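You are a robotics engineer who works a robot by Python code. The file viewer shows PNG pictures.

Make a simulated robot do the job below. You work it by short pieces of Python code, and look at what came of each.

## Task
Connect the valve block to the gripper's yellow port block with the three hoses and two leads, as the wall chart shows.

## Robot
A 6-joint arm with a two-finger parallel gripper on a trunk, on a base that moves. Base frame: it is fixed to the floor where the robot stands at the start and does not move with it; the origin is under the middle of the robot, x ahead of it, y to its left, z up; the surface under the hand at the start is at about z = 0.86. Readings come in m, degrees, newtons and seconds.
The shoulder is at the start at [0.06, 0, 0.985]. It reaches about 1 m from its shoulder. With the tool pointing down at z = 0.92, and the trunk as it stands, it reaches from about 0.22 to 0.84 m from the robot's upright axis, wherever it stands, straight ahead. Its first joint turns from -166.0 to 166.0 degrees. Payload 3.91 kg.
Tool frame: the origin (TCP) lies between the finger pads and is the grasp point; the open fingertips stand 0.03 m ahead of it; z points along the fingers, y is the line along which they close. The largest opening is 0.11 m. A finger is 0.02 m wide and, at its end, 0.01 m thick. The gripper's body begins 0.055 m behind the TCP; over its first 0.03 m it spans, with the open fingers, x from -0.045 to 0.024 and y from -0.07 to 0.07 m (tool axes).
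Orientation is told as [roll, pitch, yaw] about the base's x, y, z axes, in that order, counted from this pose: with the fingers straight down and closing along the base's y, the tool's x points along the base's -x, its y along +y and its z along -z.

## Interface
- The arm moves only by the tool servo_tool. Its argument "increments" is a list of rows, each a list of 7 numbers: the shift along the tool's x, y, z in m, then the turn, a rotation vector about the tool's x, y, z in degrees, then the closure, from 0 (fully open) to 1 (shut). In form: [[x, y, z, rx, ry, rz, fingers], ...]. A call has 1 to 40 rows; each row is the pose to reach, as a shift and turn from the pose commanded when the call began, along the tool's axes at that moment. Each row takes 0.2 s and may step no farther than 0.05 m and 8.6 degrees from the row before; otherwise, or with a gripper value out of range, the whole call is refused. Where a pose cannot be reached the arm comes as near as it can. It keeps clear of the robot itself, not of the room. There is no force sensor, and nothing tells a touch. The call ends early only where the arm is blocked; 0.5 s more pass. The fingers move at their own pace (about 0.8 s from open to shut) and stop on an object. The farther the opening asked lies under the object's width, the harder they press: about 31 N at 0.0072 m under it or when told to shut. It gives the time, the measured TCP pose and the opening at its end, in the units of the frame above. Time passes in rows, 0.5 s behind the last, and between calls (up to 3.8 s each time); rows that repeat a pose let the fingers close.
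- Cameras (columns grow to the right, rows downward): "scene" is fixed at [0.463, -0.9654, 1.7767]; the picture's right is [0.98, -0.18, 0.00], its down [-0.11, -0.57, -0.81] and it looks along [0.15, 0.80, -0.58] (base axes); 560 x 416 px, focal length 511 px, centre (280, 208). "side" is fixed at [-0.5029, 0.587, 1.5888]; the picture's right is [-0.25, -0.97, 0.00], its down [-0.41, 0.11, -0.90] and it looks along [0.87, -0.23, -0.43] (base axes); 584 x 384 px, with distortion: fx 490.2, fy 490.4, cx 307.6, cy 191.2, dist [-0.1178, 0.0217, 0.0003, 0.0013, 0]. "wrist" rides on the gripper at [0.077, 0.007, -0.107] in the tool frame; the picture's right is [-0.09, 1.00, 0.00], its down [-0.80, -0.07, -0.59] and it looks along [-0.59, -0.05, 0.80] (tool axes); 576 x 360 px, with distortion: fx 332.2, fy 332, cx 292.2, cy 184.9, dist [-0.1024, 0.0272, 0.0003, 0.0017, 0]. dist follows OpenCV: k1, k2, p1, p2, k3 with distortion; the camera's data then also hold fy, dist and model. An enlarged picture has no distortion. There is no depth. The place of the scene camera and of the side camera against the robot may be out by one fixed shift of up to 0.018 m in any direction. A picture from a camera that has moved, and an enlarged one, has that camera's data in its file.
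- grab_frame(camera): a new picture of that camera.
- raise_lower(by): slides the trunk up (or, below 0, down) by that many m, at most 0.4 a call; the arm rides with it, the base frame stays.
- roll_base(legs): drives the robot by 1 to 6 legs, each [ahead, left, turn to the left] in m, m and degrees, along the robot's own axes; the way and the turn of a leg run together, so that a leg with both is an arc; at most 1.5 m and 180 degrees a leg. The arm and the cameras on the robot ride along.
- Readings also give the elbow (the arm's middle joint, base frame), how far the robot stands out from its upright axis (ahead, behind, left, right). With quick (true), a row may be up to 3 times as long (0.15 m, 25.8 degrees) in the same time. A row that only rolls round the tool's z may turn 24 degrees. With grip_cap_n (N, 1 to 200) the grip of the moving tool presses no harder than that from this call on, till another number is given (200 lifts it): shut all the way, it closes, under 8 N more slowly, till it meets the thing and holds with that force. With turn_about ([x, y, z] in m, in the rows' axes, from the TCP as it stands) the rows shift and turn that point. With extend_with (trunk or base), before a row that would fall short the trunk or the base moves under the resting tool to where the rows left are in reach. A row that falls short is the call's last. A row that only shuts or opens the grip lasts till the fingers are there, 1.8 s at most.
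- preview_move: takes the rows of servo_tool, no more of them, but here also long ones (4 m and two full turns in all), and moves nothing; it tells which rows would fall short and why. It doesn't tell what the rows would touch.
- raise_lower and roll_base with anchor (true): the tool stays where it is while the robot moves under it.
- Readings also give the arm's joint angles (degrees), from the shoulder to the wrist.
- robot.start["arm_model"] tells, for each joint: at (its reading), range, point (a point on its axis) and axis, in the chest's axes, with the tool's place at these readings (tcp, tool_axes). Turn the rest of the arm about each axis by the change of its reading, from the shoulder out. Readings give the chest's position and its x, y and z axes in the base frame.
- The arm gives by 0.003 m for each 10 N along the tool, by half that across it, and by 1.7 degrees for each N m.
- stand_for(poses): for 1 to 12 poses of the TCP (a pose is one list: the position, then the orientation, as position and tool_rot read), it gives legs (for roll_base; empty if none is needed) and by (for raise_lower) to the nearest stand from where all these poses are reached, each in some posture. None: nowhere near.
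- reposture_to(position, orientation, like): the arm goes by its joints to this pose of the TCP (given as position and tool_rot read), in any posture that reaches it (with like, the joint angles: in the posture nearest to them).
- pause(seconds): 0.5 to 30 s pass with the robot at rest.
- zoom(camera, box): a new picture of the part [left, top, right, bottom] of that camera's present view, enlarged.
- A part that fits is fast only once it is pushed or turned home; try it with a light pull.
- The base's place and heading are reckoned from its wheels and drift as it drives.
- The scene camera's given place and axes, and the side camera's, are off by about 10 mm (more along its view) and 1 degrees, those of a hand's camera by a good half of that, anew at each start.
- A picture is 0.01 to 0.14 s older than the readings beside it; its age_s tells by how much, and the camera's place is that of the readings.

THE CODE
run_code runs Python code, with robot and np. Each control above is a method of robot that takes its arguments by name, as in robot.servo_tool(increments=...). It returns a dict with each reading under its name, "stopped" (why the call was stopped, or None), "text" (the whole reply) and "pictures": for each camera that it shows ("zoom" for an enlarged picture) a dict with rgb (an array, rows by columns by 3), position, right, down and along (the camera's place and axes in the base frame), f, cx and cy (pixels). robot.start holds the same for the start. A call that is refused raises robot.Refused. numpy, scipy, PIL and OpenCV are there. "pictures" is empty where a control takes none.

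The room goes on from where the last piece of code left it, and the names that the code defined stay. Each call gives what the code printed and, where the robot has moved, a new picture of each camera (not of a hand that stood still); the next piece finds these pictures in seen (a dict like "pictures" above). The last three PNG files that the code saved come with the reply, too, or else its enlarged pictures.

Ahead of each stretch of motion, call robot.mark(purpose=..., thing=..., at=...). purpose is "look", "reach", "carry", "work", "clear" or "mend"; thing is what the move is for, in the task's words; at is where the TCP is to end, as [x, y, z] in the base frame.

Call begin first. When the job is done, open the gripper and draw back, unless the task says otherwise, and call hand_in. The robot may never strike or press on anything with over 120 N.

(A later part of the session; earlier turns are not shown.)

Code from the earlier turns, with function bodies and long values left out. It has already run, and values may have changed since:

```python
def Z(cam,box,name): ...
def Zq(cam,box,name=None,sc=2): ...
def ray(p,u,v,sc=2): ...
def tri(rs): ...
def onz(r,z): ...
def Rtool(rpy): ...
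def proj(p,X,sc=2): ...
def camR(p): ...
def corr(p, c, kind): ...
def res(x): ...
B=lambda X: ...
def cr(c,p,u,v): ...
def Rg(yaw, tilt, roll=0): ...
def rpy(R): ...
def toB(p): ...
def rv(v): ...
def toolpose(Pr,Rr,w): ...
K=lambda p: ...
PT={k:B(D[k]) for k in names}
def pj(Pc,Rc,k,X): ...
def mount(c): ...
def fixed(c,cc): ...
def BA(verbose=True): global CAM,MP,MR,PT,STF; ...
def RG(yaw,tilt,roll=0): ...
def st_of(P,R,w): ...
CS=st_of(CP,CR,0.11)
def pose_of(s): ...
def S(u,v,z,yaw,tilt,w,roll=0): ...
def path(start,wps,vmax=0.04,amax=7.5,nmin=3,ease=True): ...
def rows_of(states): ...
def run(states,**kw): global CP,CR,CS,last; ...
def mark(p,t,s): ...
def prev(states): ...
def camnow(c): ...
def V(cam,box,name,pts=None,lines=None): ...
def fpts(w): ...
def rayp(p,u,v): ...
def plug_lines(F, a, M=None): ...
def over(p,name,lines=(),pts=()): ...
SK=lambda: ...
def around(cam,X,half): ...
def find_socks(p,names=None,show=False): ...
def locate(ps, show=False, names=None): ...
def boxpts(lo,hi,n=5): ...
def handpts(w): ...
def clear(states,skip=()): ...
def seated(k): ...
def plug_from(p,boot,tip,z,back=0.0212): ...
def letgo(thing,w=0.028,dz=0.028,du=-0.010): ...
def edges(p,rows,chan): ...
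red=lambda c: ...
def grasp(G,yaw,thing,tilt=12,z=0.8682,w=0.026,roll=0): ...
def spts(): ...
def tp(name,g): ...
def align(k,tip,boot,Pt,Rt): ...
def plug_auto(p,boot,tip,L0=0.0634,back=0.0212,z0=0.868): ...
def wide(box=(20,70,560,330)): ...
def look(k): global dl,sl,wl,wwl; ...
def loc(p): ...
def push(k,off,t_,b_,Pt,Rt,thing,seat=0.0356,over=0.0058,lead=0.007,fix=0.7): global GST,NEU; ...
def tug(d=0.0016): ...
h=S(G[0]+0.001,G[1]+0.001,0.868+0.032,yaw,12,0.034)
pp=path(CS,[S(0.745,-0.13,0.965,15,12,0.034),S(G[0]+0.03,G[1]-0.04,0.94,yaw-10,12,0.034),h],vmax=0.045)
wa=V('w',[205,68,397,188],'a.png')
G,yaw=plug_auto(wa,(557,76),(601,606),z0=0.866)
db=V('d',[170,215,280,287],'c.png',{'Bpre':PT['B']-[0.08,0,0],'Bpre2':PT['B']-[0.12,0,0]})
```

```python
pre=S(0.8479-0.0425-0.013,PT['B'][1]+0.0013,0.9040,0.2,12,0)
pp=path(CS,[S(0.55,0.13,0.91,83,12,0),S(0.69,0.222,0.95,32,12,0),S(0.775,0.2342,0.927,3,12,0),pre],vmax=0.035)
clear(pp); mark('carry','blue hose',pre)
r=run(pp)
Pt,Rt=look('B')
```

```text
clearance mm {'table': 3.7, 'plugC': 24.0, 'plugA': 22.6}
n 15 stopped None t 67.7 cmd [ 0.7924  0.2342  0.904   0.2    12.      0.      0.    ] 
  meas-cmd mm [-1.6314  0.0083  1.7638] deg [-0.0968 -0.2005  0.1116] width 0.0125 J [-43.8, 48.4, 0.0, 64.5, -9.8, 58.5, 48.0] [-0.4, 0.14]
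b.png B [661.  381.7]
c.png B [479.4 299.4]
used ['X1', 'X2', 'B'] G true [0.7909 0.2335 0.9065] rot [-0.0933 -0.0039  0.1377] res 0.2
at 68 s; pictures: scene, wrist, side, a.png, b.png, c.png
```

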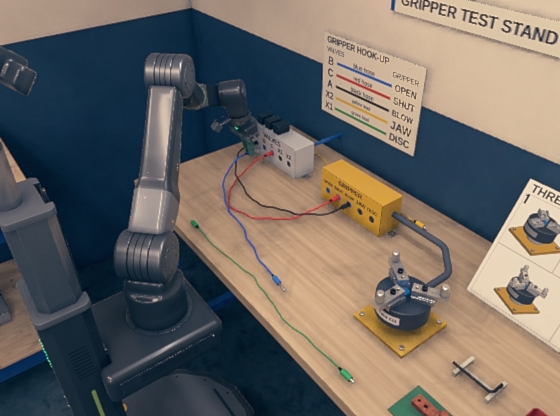

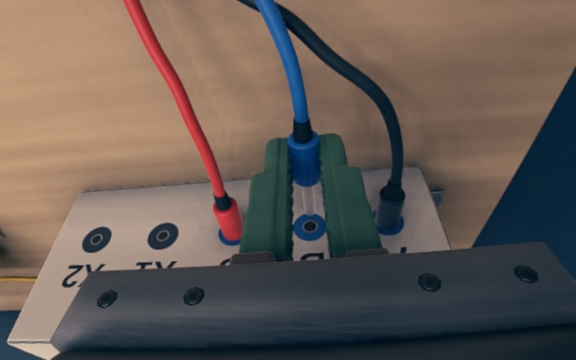

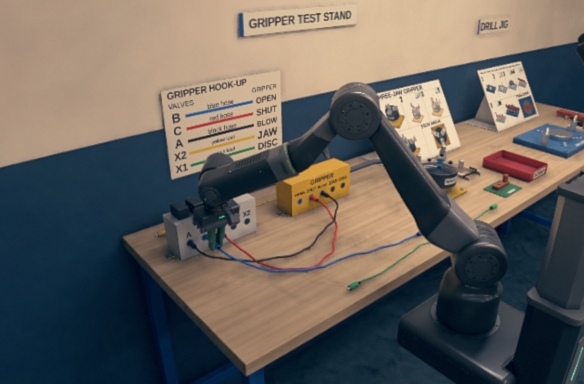

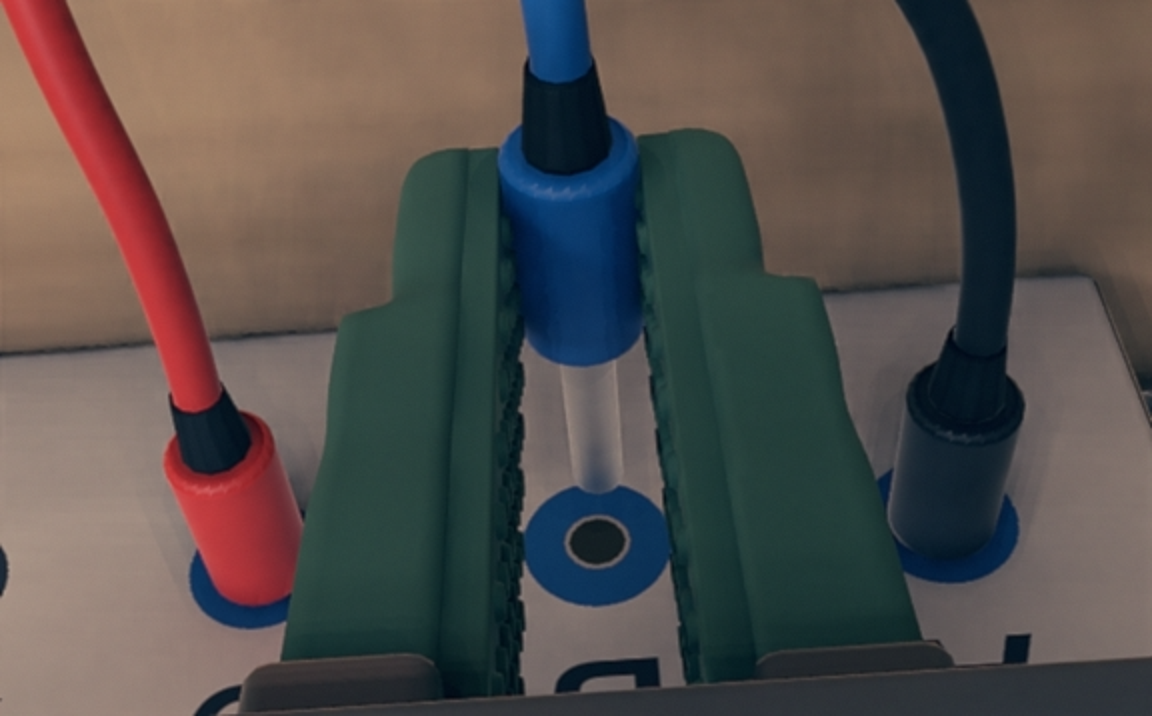

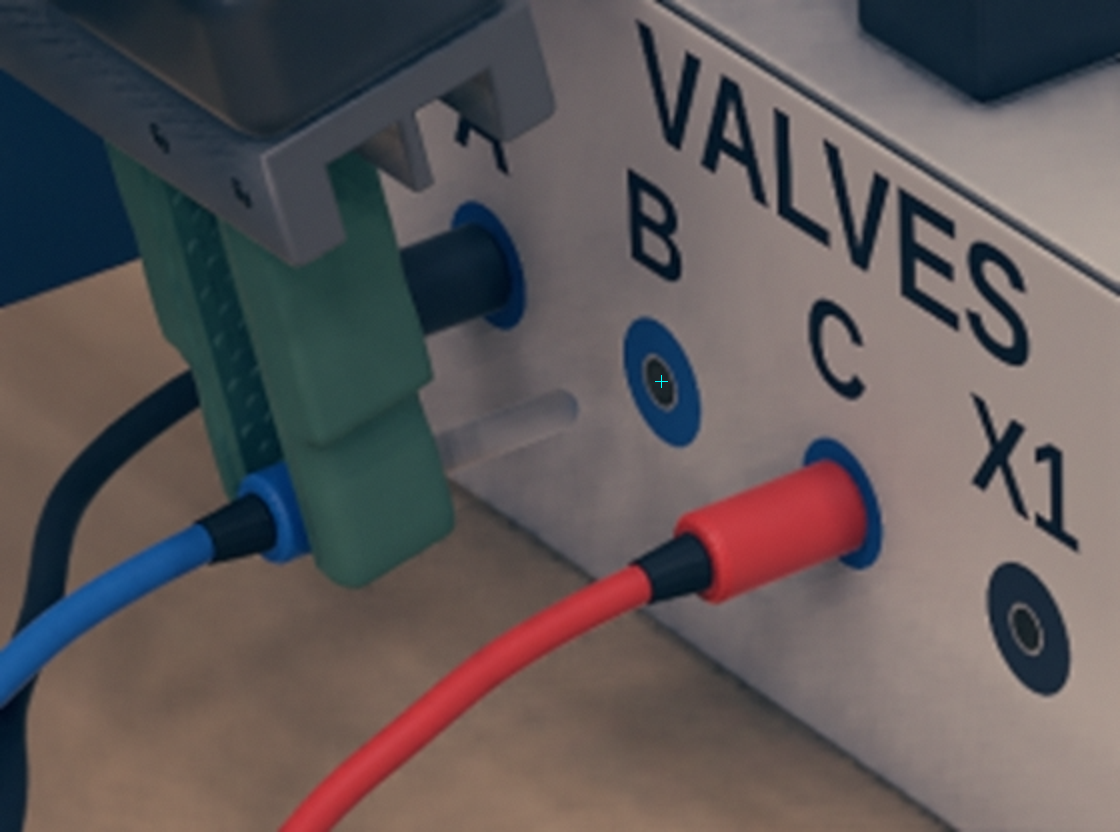

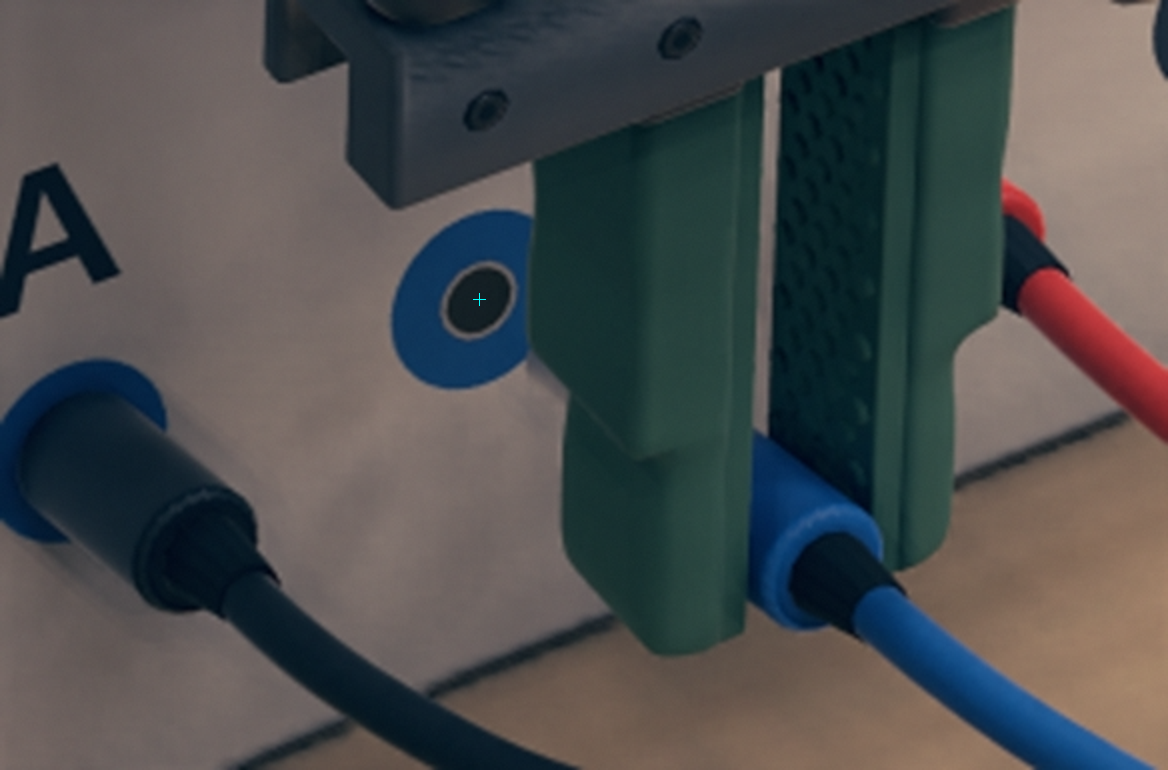

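```python
off,t_,b_=align('B',{'w':(598,470),'s':(560,408)},{'w':(559,62),'s':(206,542),'d':(882,616)},Pt,Rt)
assert np.abs(off[1:]).max()<0.003
Pt2,Rt2=push('B',off,t_,b_,Pt,Rt,'blue hose')
```

```text
tip [0.8305 0.2338 0.9069] 0.3 boot [0.7679 0.2333 0.9061] 1.3 len 0.0626
socket-tip mm [17.3985 -0.9351 -1.208 ] yaw 0.48 pitch up 0.7 tip-G [39.6035  0.3057  0.3538] boot-G [-22.9546  -0.2226  -0.4107]
neutral 0.8368 expected G at stop 0.8352
clearance mm {'valve': 0.0, 'sol': 0.0, 'plugC': 16.9, 'plugA': 17.0}
n 7 stopped None t 69.5 cmd [ 0.8426  0.2334  0.9031  0.0013 11.5099  0.      0.    ] 
  meas-cmd mm [-7.0511  0.0599  1.8881] deg [-0.0979 -0.0902  0.1113] width 0.0125 J [-40.8, 53.4, 0.0, 54.6, -8.4, 63.5, 44.0] [-0.4, 0.14]
used ['X1', 'X2'] G true [0.8357 0.2329 0.9057] rot [-0.207   0.0067  0.1612] res 0.3
at 69 s; pictures: scene, wrist, side, a.png
```

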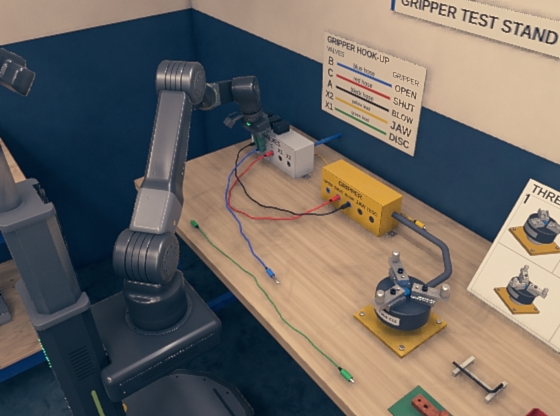

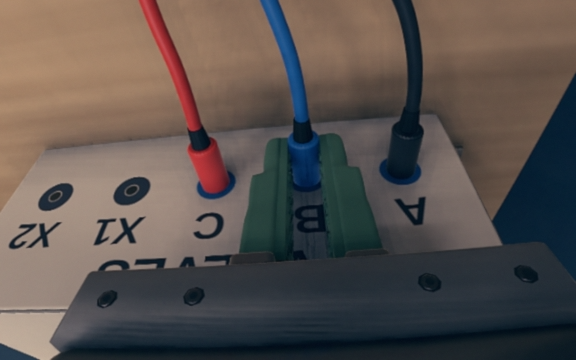

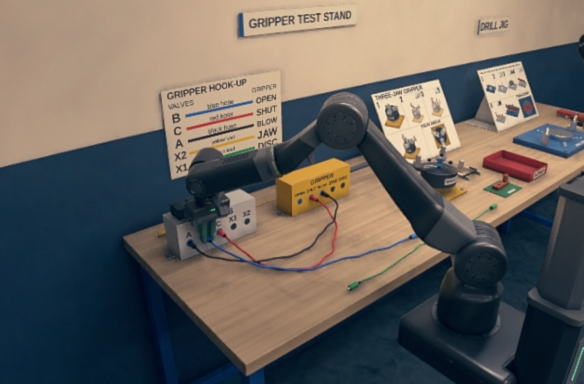

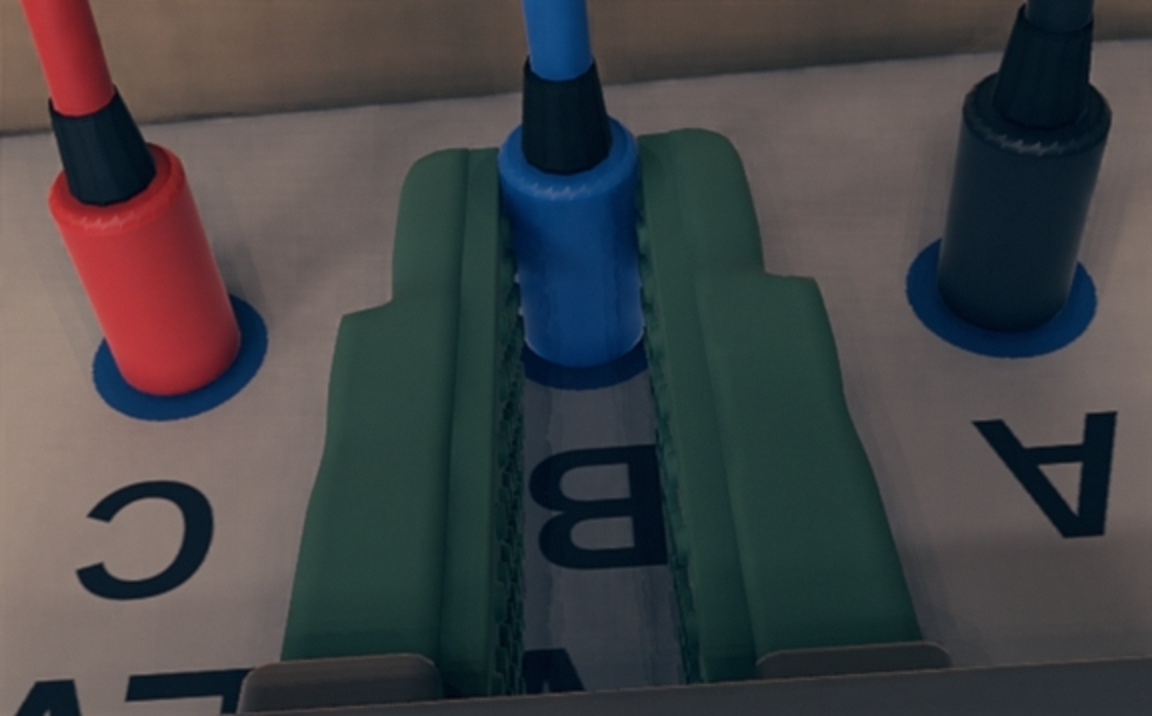

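```python
Pt3,Rt3=tug(0.002)
sb=V('s',[230,245,310,305],'b.png')
db=V('d',[365,205,455,265],'c.png')
```

```text
n 2 stopped None t 70.0 cmd [ 0.8352  0.2334  0.9031  0.0013 11.5099  0.      0.    ] 
  meas-cmd mm [0.1508 0.014  1.6881] deg [ 0.0001 -0.1901  0.0313] width 0.0125 J [-41.0, 53.0, 0.0, 55.4, -8.5, 62.8, 44.2] [-0.4, 0.14]
used ['X1', 'X2'] G true [0.8359 0.2328 0.9053] rot [-0.0649 -0.0054  0.0554] res 0.1
at 70 s; pictures: scene, wrist, side, a.png, b.png, c.png
```

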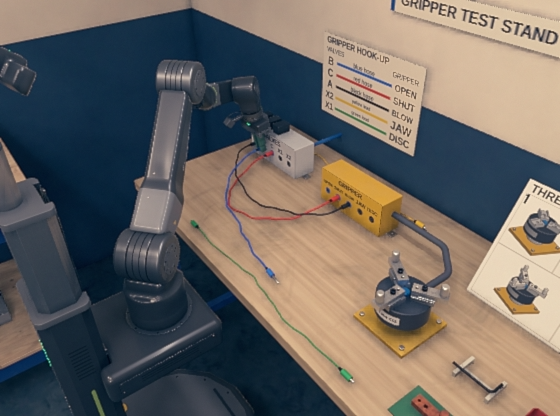

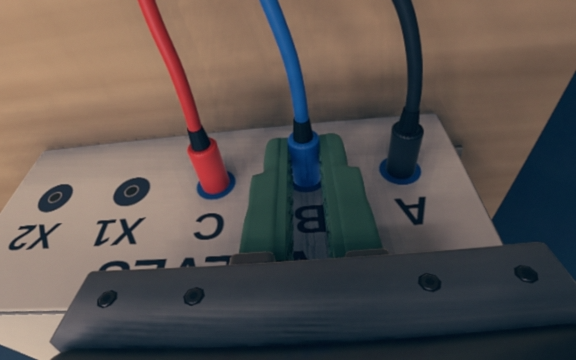

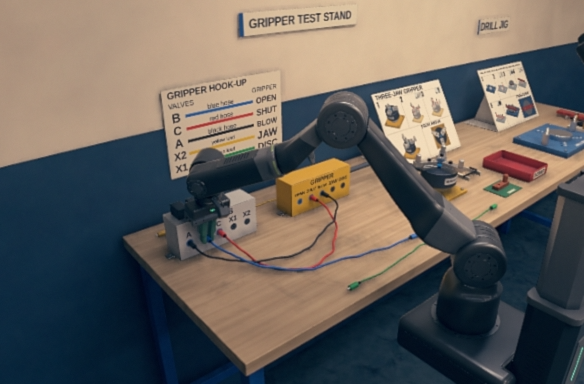

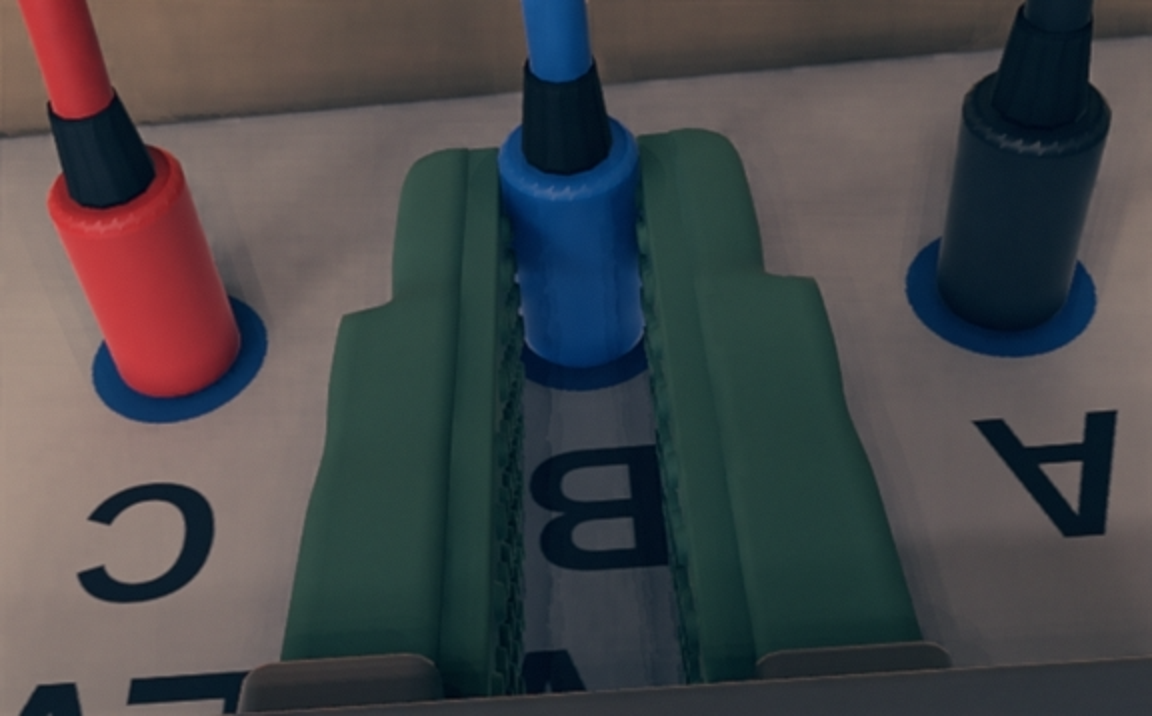

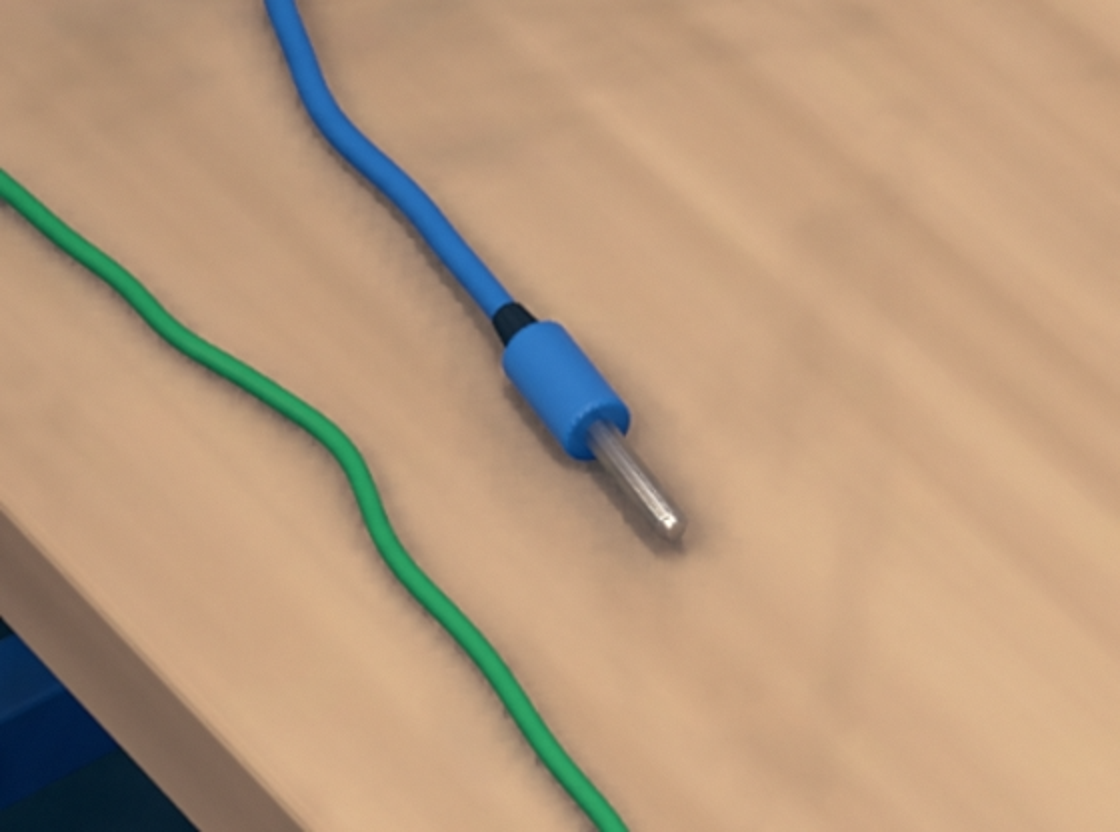

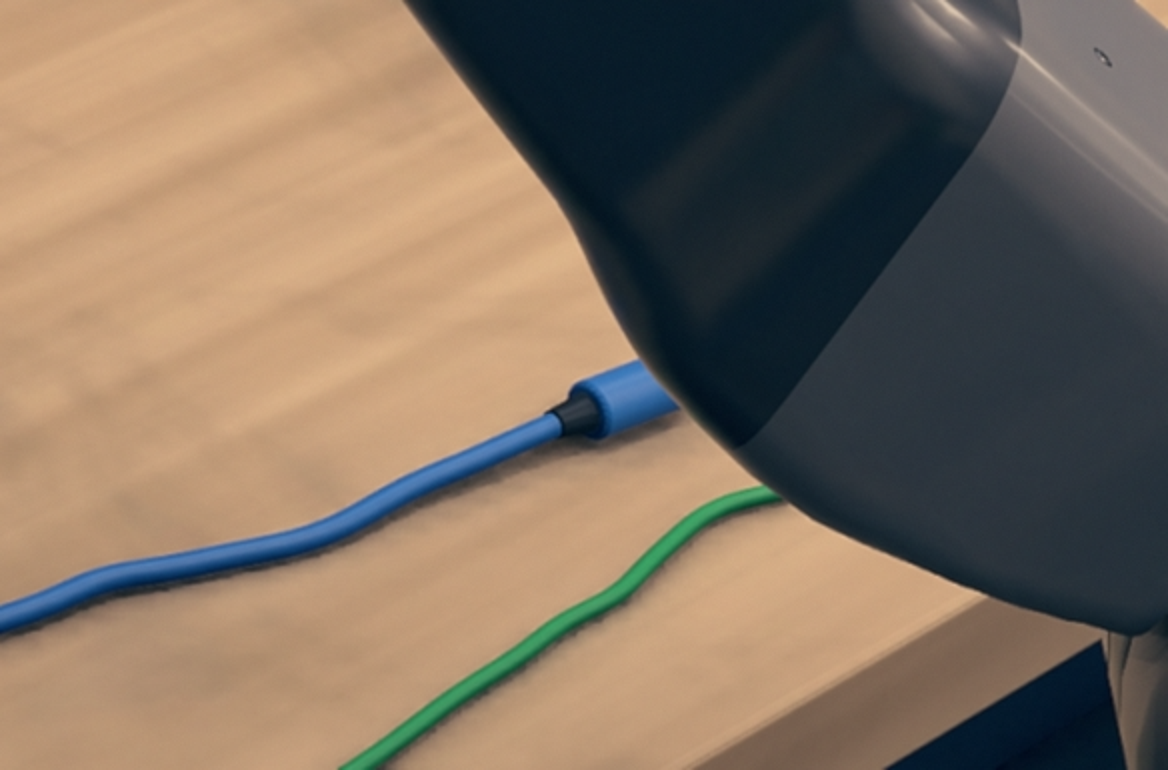

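```python
G,yaw=plug_from(sb,(504,310),(668,524),0.8678)
r=letgo('blue hose',w=0.026); seated('B')
h=S(G[0],G[1],0.868+0.032,yaw,12,0.034)
pp=path(CS,[S(0.745,0.165,0.97,-15,12,0.034),S(G[0]+0.03,G[1]+0.06,0.945,yaw+10,12,0.034),h],vmax=0.045)
clear(pp); mark('reach','blue hose',h)
r=run(pp)
wa=V('w',[205,68,397,188],'a.png')
```

```text
boot [ 0.5287 -0.232   0.8678] tip [ 0.5198 -0.2961  0.8678] len 0.0647 G [ 0.5258 -0.253   0.8678] yaw -97.9
n 3 stopped None t 71.5 cmd [ 0.8252  0.2334  0.9311  0.0013 11.5099  0.      0.026 ] 
  meas-cmd mm [-0.4139  1.1745  1.8881] deg [0.294  0.21   0.0907] width 0.0255 J [-41.5, 50.3, 0.0, 55.5, -8.0, 65.6, 44.2] [-0.4, 0.14]
clearance mm {'valve': 16.7, 'plugC': 18.8, 'plugA': 23.9, 'plugB': 15.6}
n 17 stopped None t 76.0 cmd [  0.5258  -0.253    0.9    -97.9036  12.       0.       0.034 ] 
  meas-cmd mm [-2.0631  1.4859 -0.6362] deg [0.3106 0.0558 0.0157] width 0.0333 J [0.4, 13.9, 0.0, 124.3, -16.7, 44.7, 109.8] [-0.4, 0.14]
at 76 s; pictures: scene, wrist, side, a.png
```

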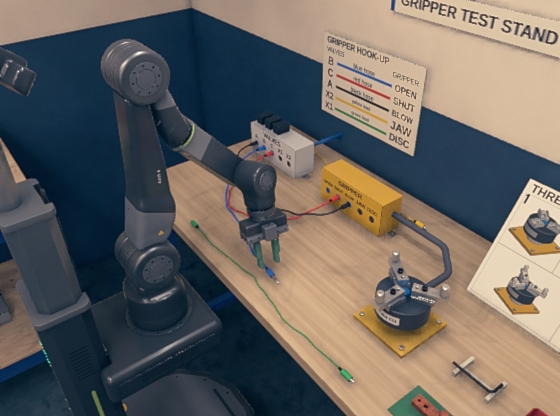

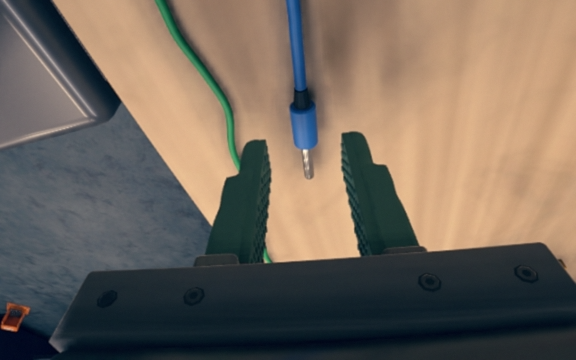

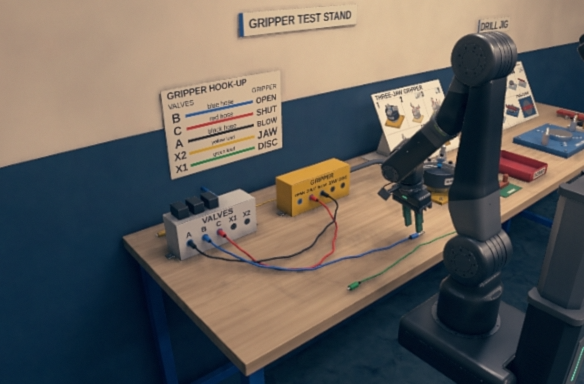

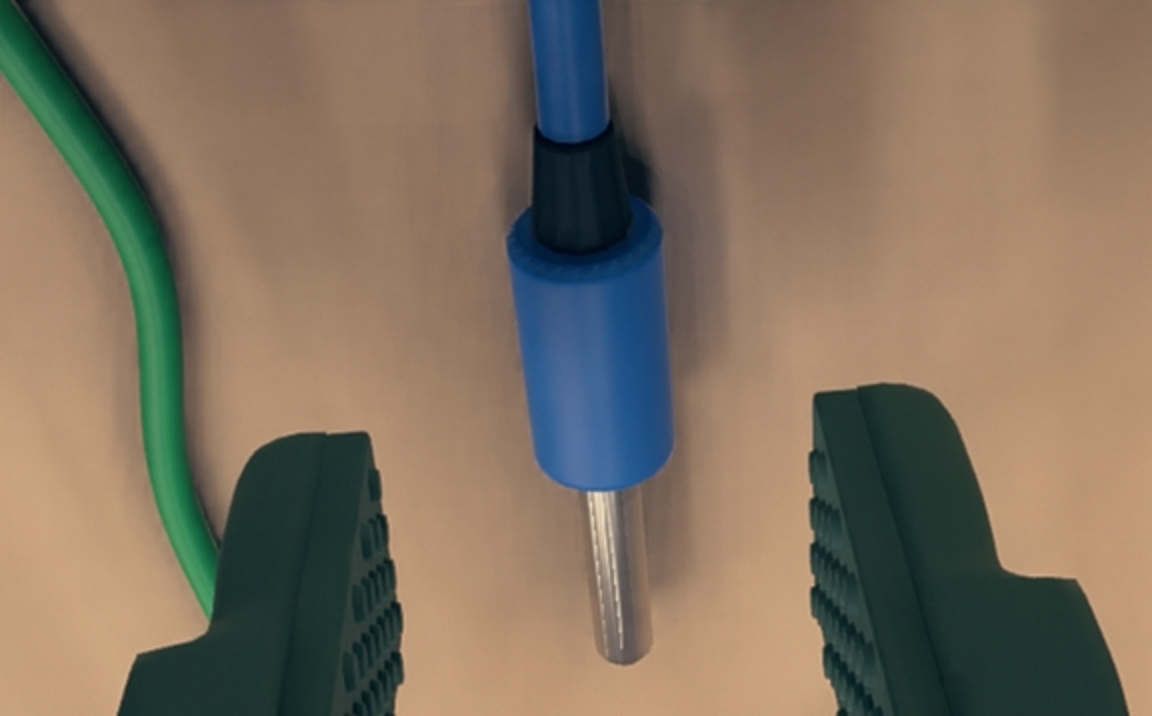

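```python
plug_auto(wa,(573,123),(624,640))
G,yaw=plug_from(wa,(573,123),(624,640),0.8672,back=0.0212)
r=grasp(G,yaw,'blue hose',z=0.8673)
wg=V('w',[225,105,385,265],'a.png')
sb=V('s',[270,170,370,245],'b.png',{'Bpre':PT['OPEN']-[0.08,0,0],'Bpre2':PT['OPEN']-[0.12,0,0]})
db=V('d',[270,185,380,257],'c.png',{'Bpre':PT['OPEN']-[0.08,0,0],'Bpre2':PT['OPEN']-[0.12,0,0]})
```

```text
z by length 0.8681
boot [ 0.5286 -0.2354  0.8681] tip [ 0.5205 -0.2983  0.8681] len 0.0634 G [ 0.5259 -0.2564  0.8681] yaw -97.3
boot [ 0.5285 -0.2359  0.8672] tip [ 0.5204 -0.2992  0.8672] len 0.0638 G [ 0.5258 -0.2569  0.8672] yaw -97.3
clearance mm {'table': -0.1}
n 5 stopped None t 77.9 cmd [  0.5258  -0.2569   0.8673 -97.3347  12.       0.       0.    ] 
  meas-cmd mm [-1.2313  1.5744 -0.0362] deg [ 0.1244  0.1812 -0.1741] width 0.0127 J [1.5, 19.3, 0.0, 126.7, -19.7, 37.0, 112.1] [-0.4, 0.14]
b.png Bpre [417.4 328. ]
b.png Bpre2 [297.2 381.5]
c.png Bpre [499.2 273.5]
c.png Bpre2 [595.  324.8]
at 78 s; pictures: scene, wrist, side, a.png, b.png, c.png
```

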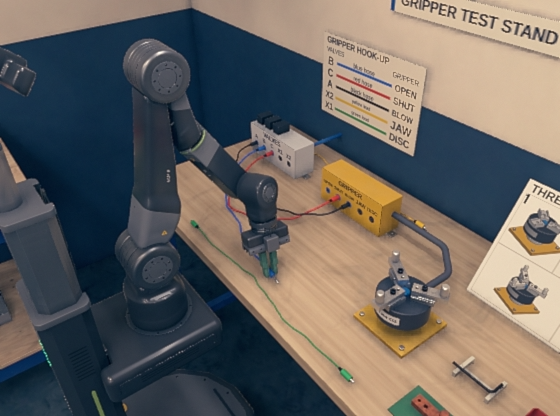

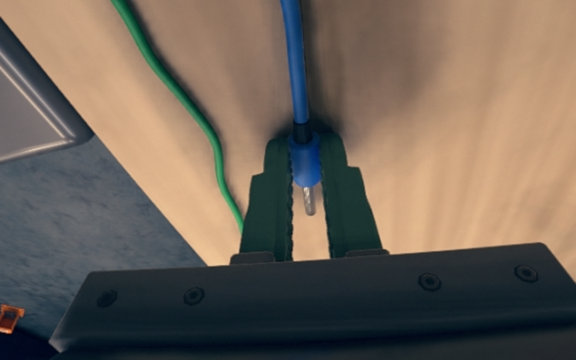

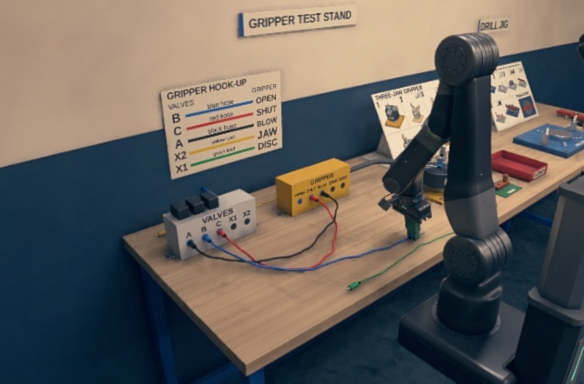

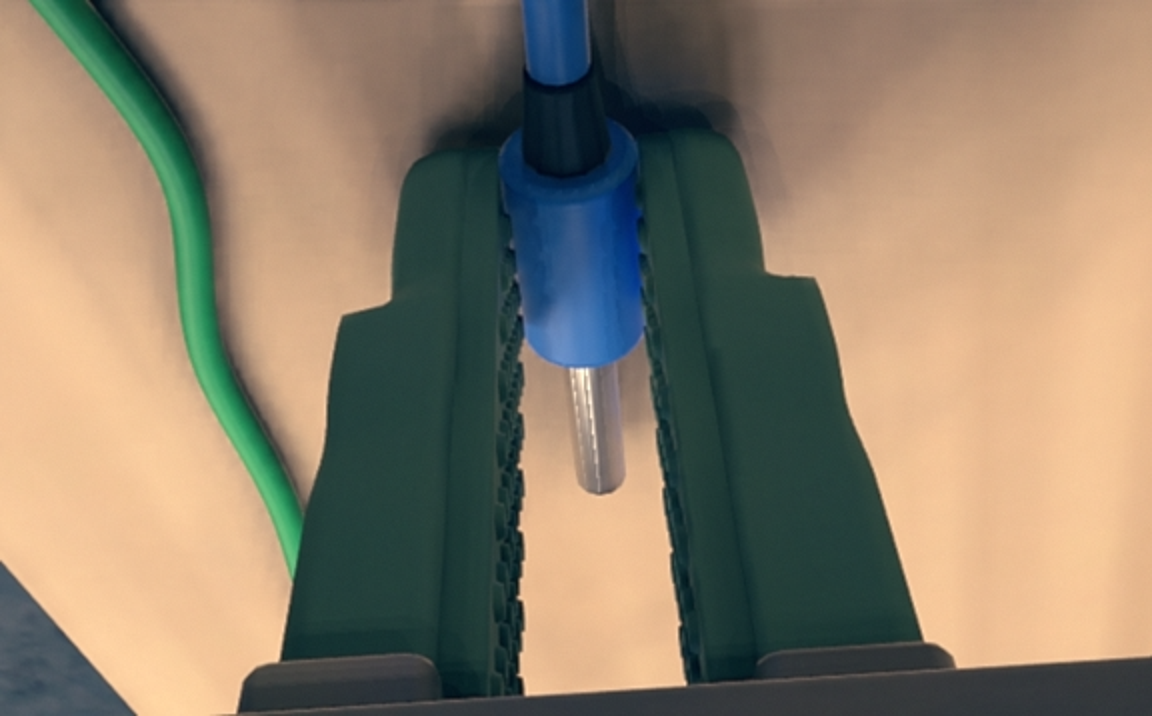

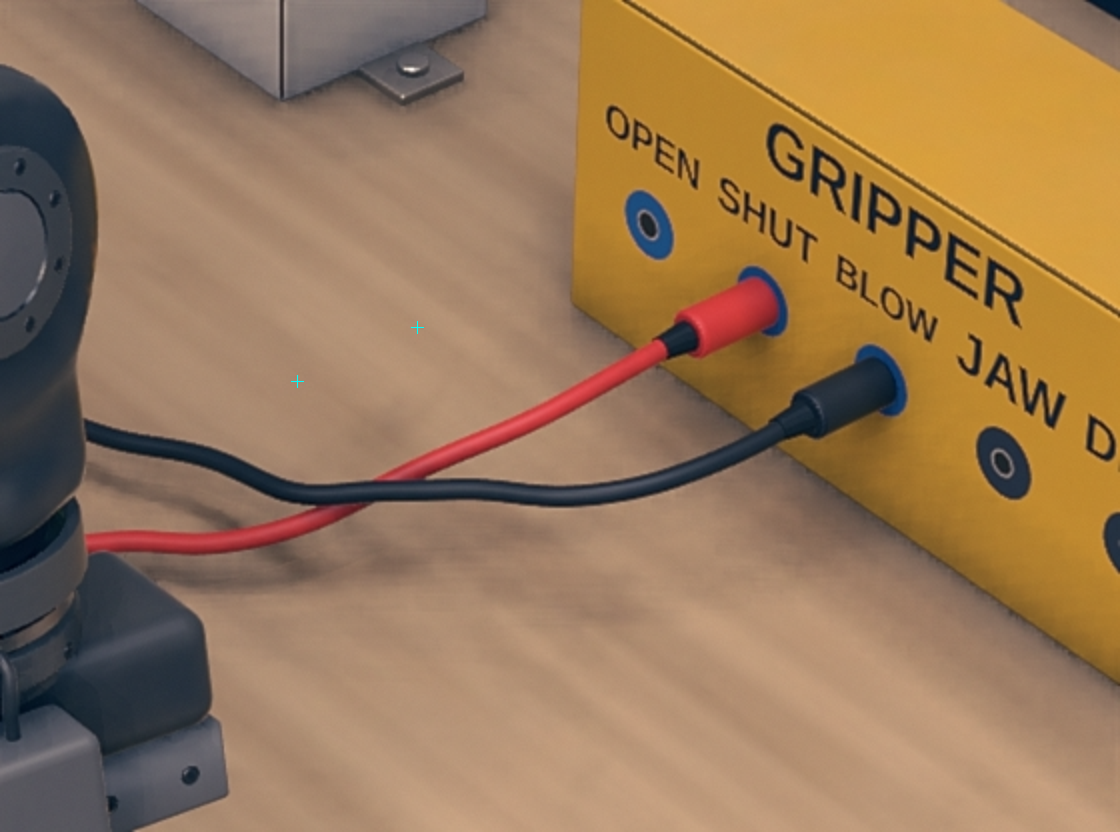

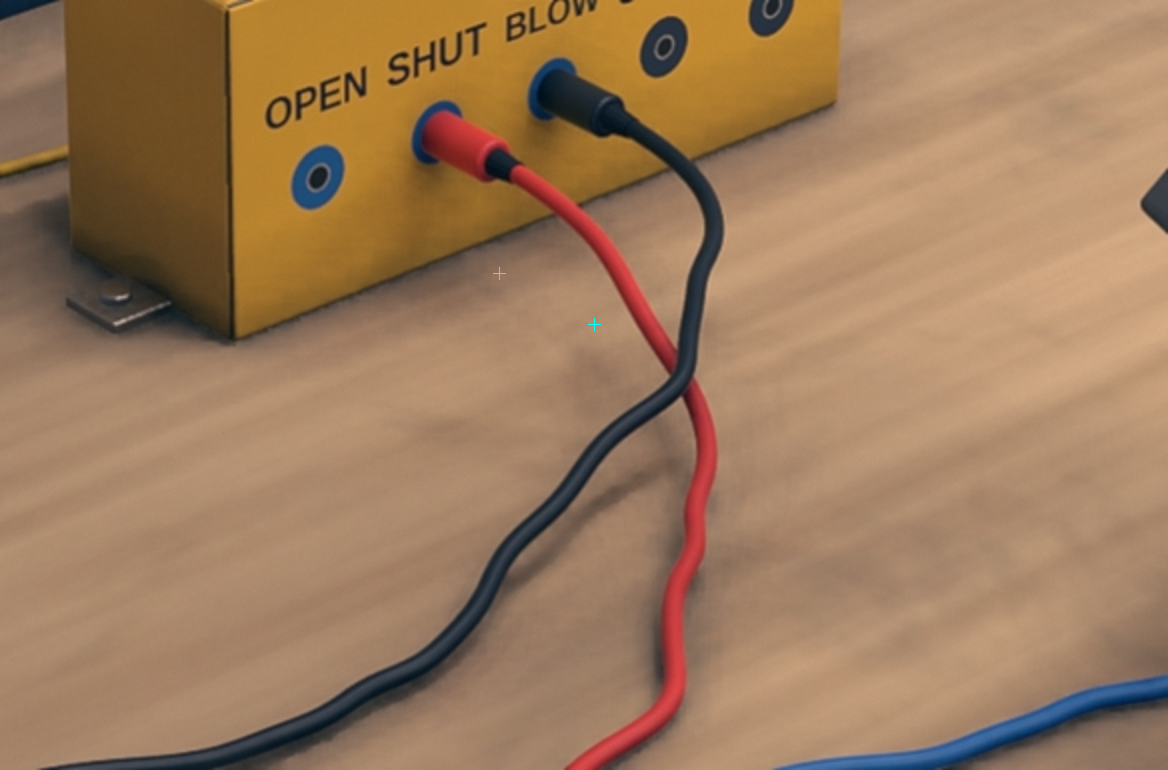

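```python
pre=S(0.8491-0.0425-0.013,PT['OPEN'][1]-0.001,0.9055,0.2,12,0)
pp=path(CS,[S(0.535,-0.252,0.91,-92,12,0),S(0.685,-0.16,0.96,-40,12,0),S(0.775,-0.103,0.927,-4,12,0),pre],vmax=0.035)
clear(pp); mark('carry','blue hose',pre)
r=run(pp)
Pt,Rt=look('OPEN')
```

```text
clearance mm {'table': 5.3, 'plugSHUT': 23.1}
n 16 stopped None t 82.3 cmd [ 0.7936 -0.101   0.9055  0.2    12.      0.      0.    ] 
  meas-cmd mm [-1.537   0.8369 -1.2362] deg [ 0.2937 -0.0991 -0.0048] width 0.0127 J [-12.2, 34.8, 0.0, 88.3, -3.0, 45.1, 13.9] [-0.4, 0.14]
b.png OPEN [677.1 363.9]
c.png OPEN [476.5 329.6]
used ['JAW', 'DISC', 'OPEN'] G true [ 0.7931 -0.1003  0.9061] rot [ 0.2097 -0.0002  0.0316] res 0.3
at 82 s; pictures: scene, wrist, side, a.png, b.png, c.png
```

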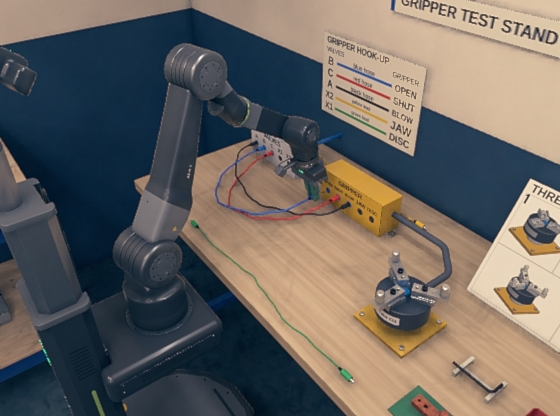

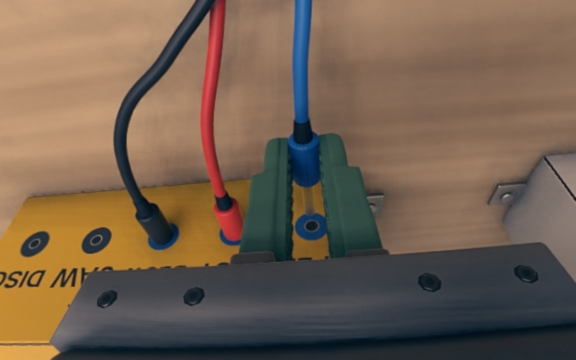

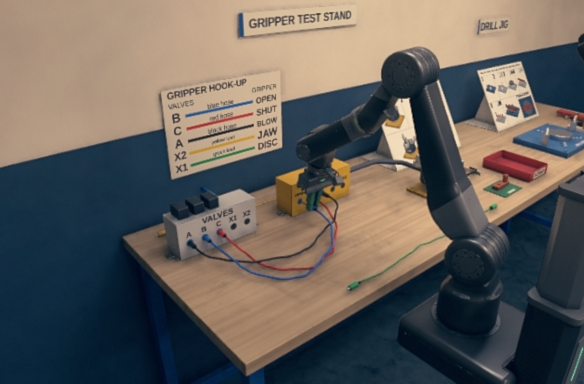

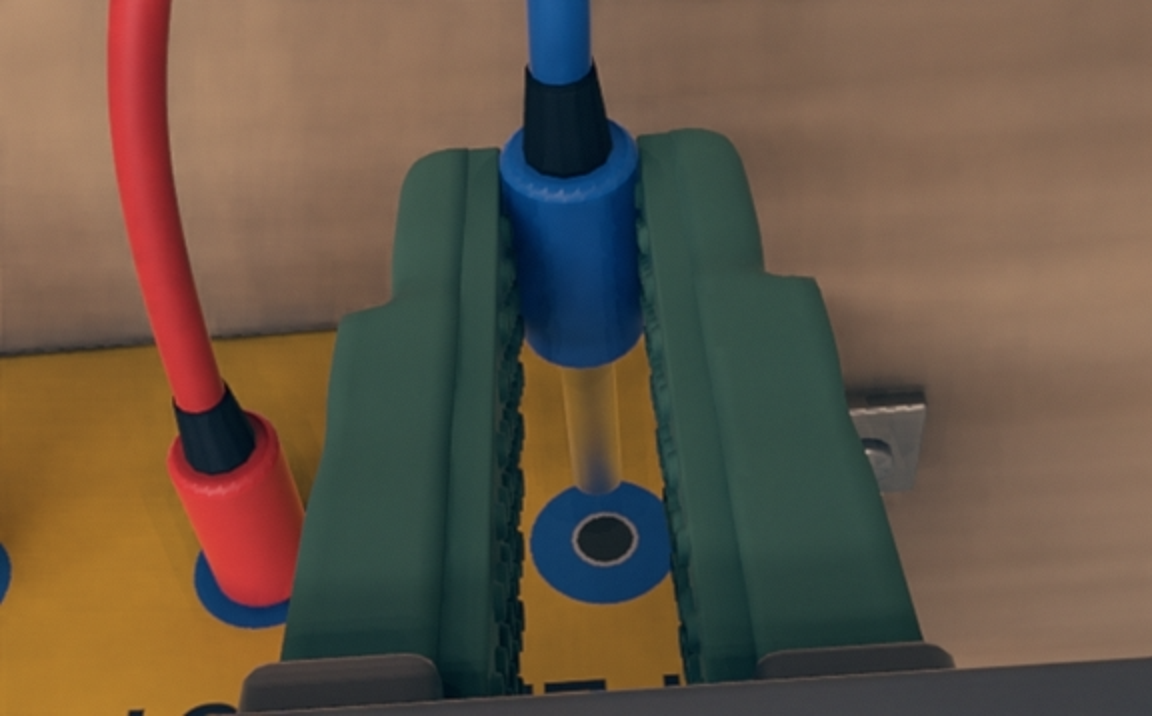

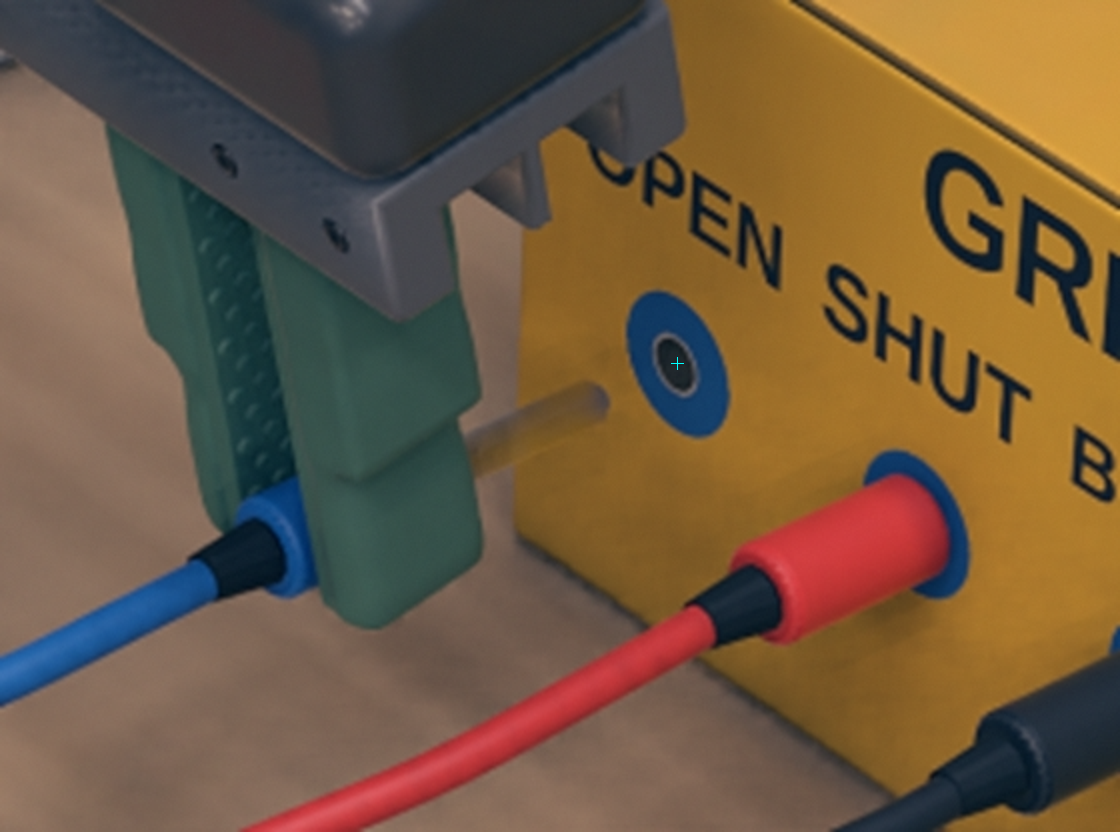

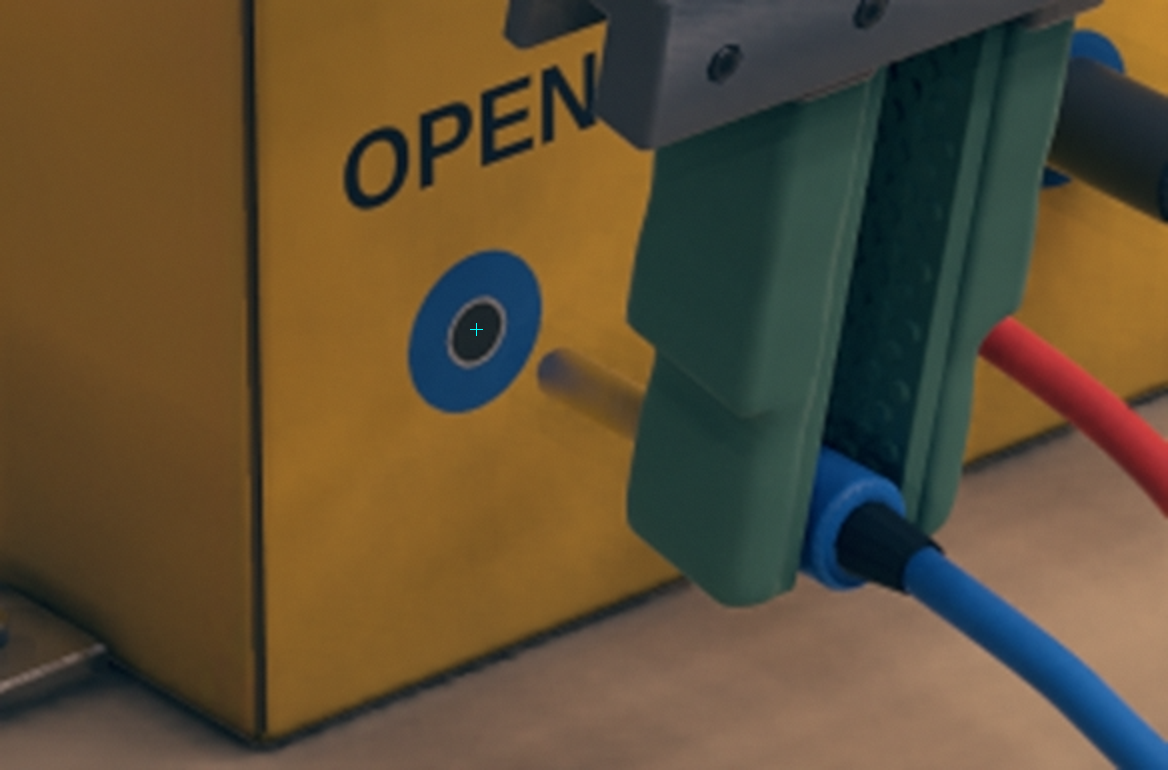

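```python
off,t_,b_=align('OPEN',{'w':(598,471),'s':(588,401),'d':(561,371)},{'w':(560,65),'s':(205,578),'d':(925,571)},Pt,Rt)
assert np.abs(off[1:]).max()<0.003
Pt2,Rt2=push('OPEN',off,t_,b_,Pt,Rt,'blue hose')
```

```text
tip [ 0.8339 -0.1001  0.9059] 0.8 boot [ 0.771  -0.1005  0.9052] 1.1 len 0.0629
socket-tip mm [15.1934  0.1165 -0.3426] yaw 0.31 pitch up 0.66 tip-G [40.7979  0.2111 -0.1571] boot-G [-22.1327  -0.1328  -0.8873]
neutral 0.8361 expected G at stop 0.8356
clearance mm {'yellow': 0.0, 'plugSHUT': 18.1}
n 7 stopped None t 84.1 cmd [ 0.8419 -0.1008  0.9055  0.1209 11.5347  0.      0.    ] 
  meas-cmd mm [-6.2828  0.7234  0.8324] deg [-0.0994  0.4344  0.0921] width 0.0127 J [-11.3, 39.8, 0.0, 79.3, -2.9, 50.1, 12.8] [-0.4, 0.14]
used ['JAW'] G true [ 0.8384 -0.103   0.9044] rot [-0.0013  0.0082 -0.0115] res 0.0
at 84 s; pictures: scene, wrist, side, a.png
```

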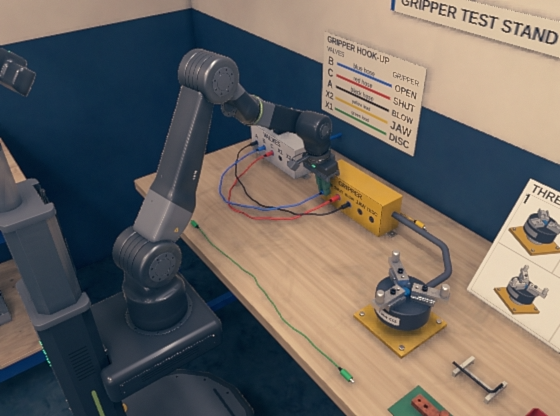

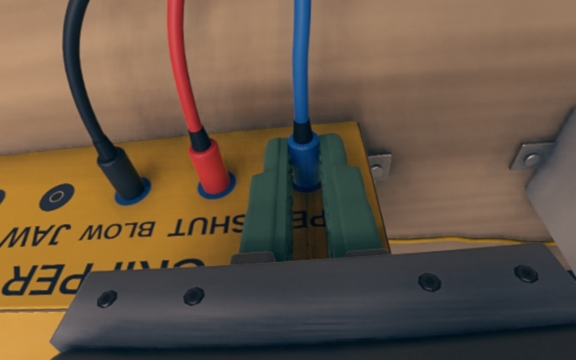

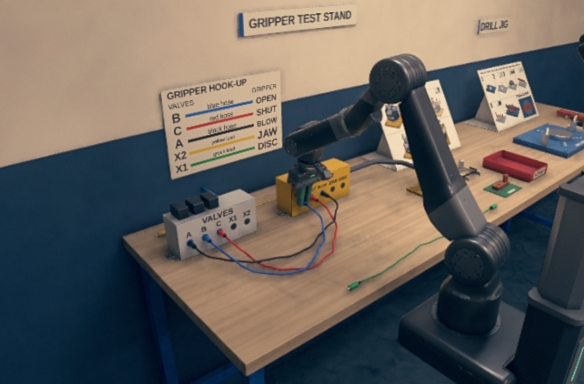

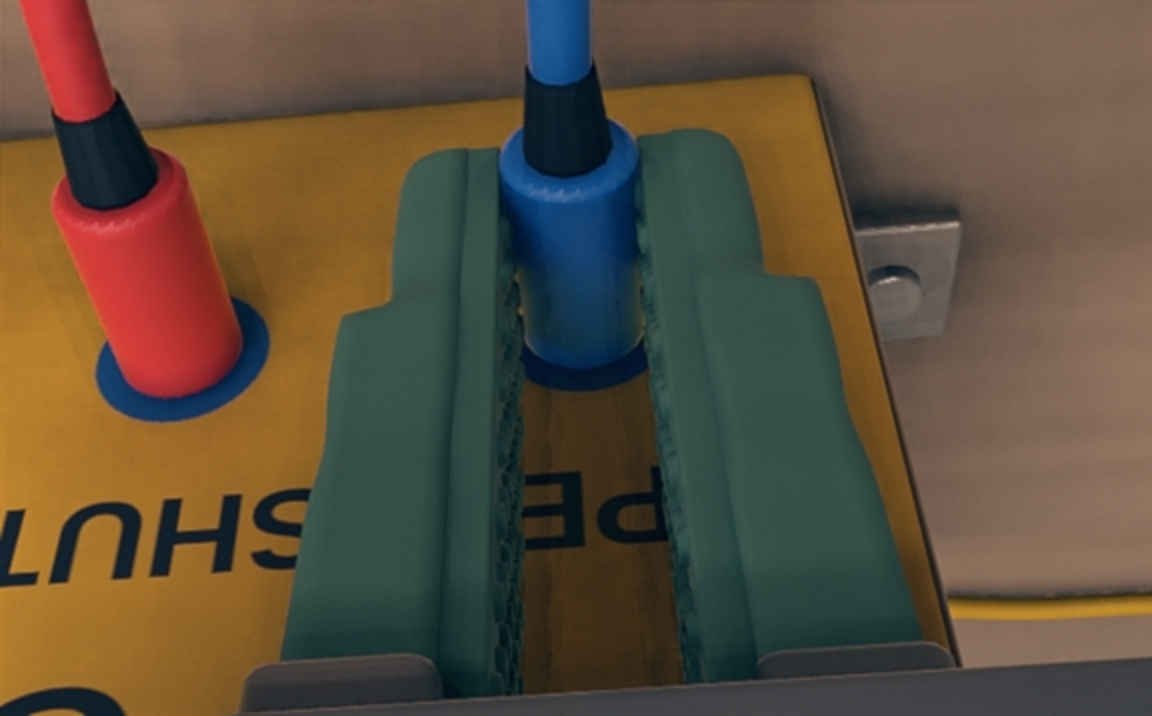

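```python
NEU=0.8361
Pt3,Rt3=tug(0.0017)
sy=V('s',[385,195,455,247],'b.png')
dy=V('d',[330,140,410,192],'c.png')
```

```text
n 2 stopped None t 84.7 cmd [ 0.8344 -0.1008  0.9055  0.1209 11.5347  0.      0.    ] 
  meas-cmd mm [0.9297 0.5418 0.3324] deg [ 0.0008 -0.2653  0.1117] width 0.0127 J [-11.3, 39.2, 0.0, 80.3, -3.0, 48.9, 12.8] [-0.4, 0.14]
used ['JAW'] G true [ 0.8361 -0.1001  0.9064] rot [-0.0007 -0.0047  0.0051] res 0.0
at 85 s; pictures: scene, wrist, side, a.png, b.png, c.png
```

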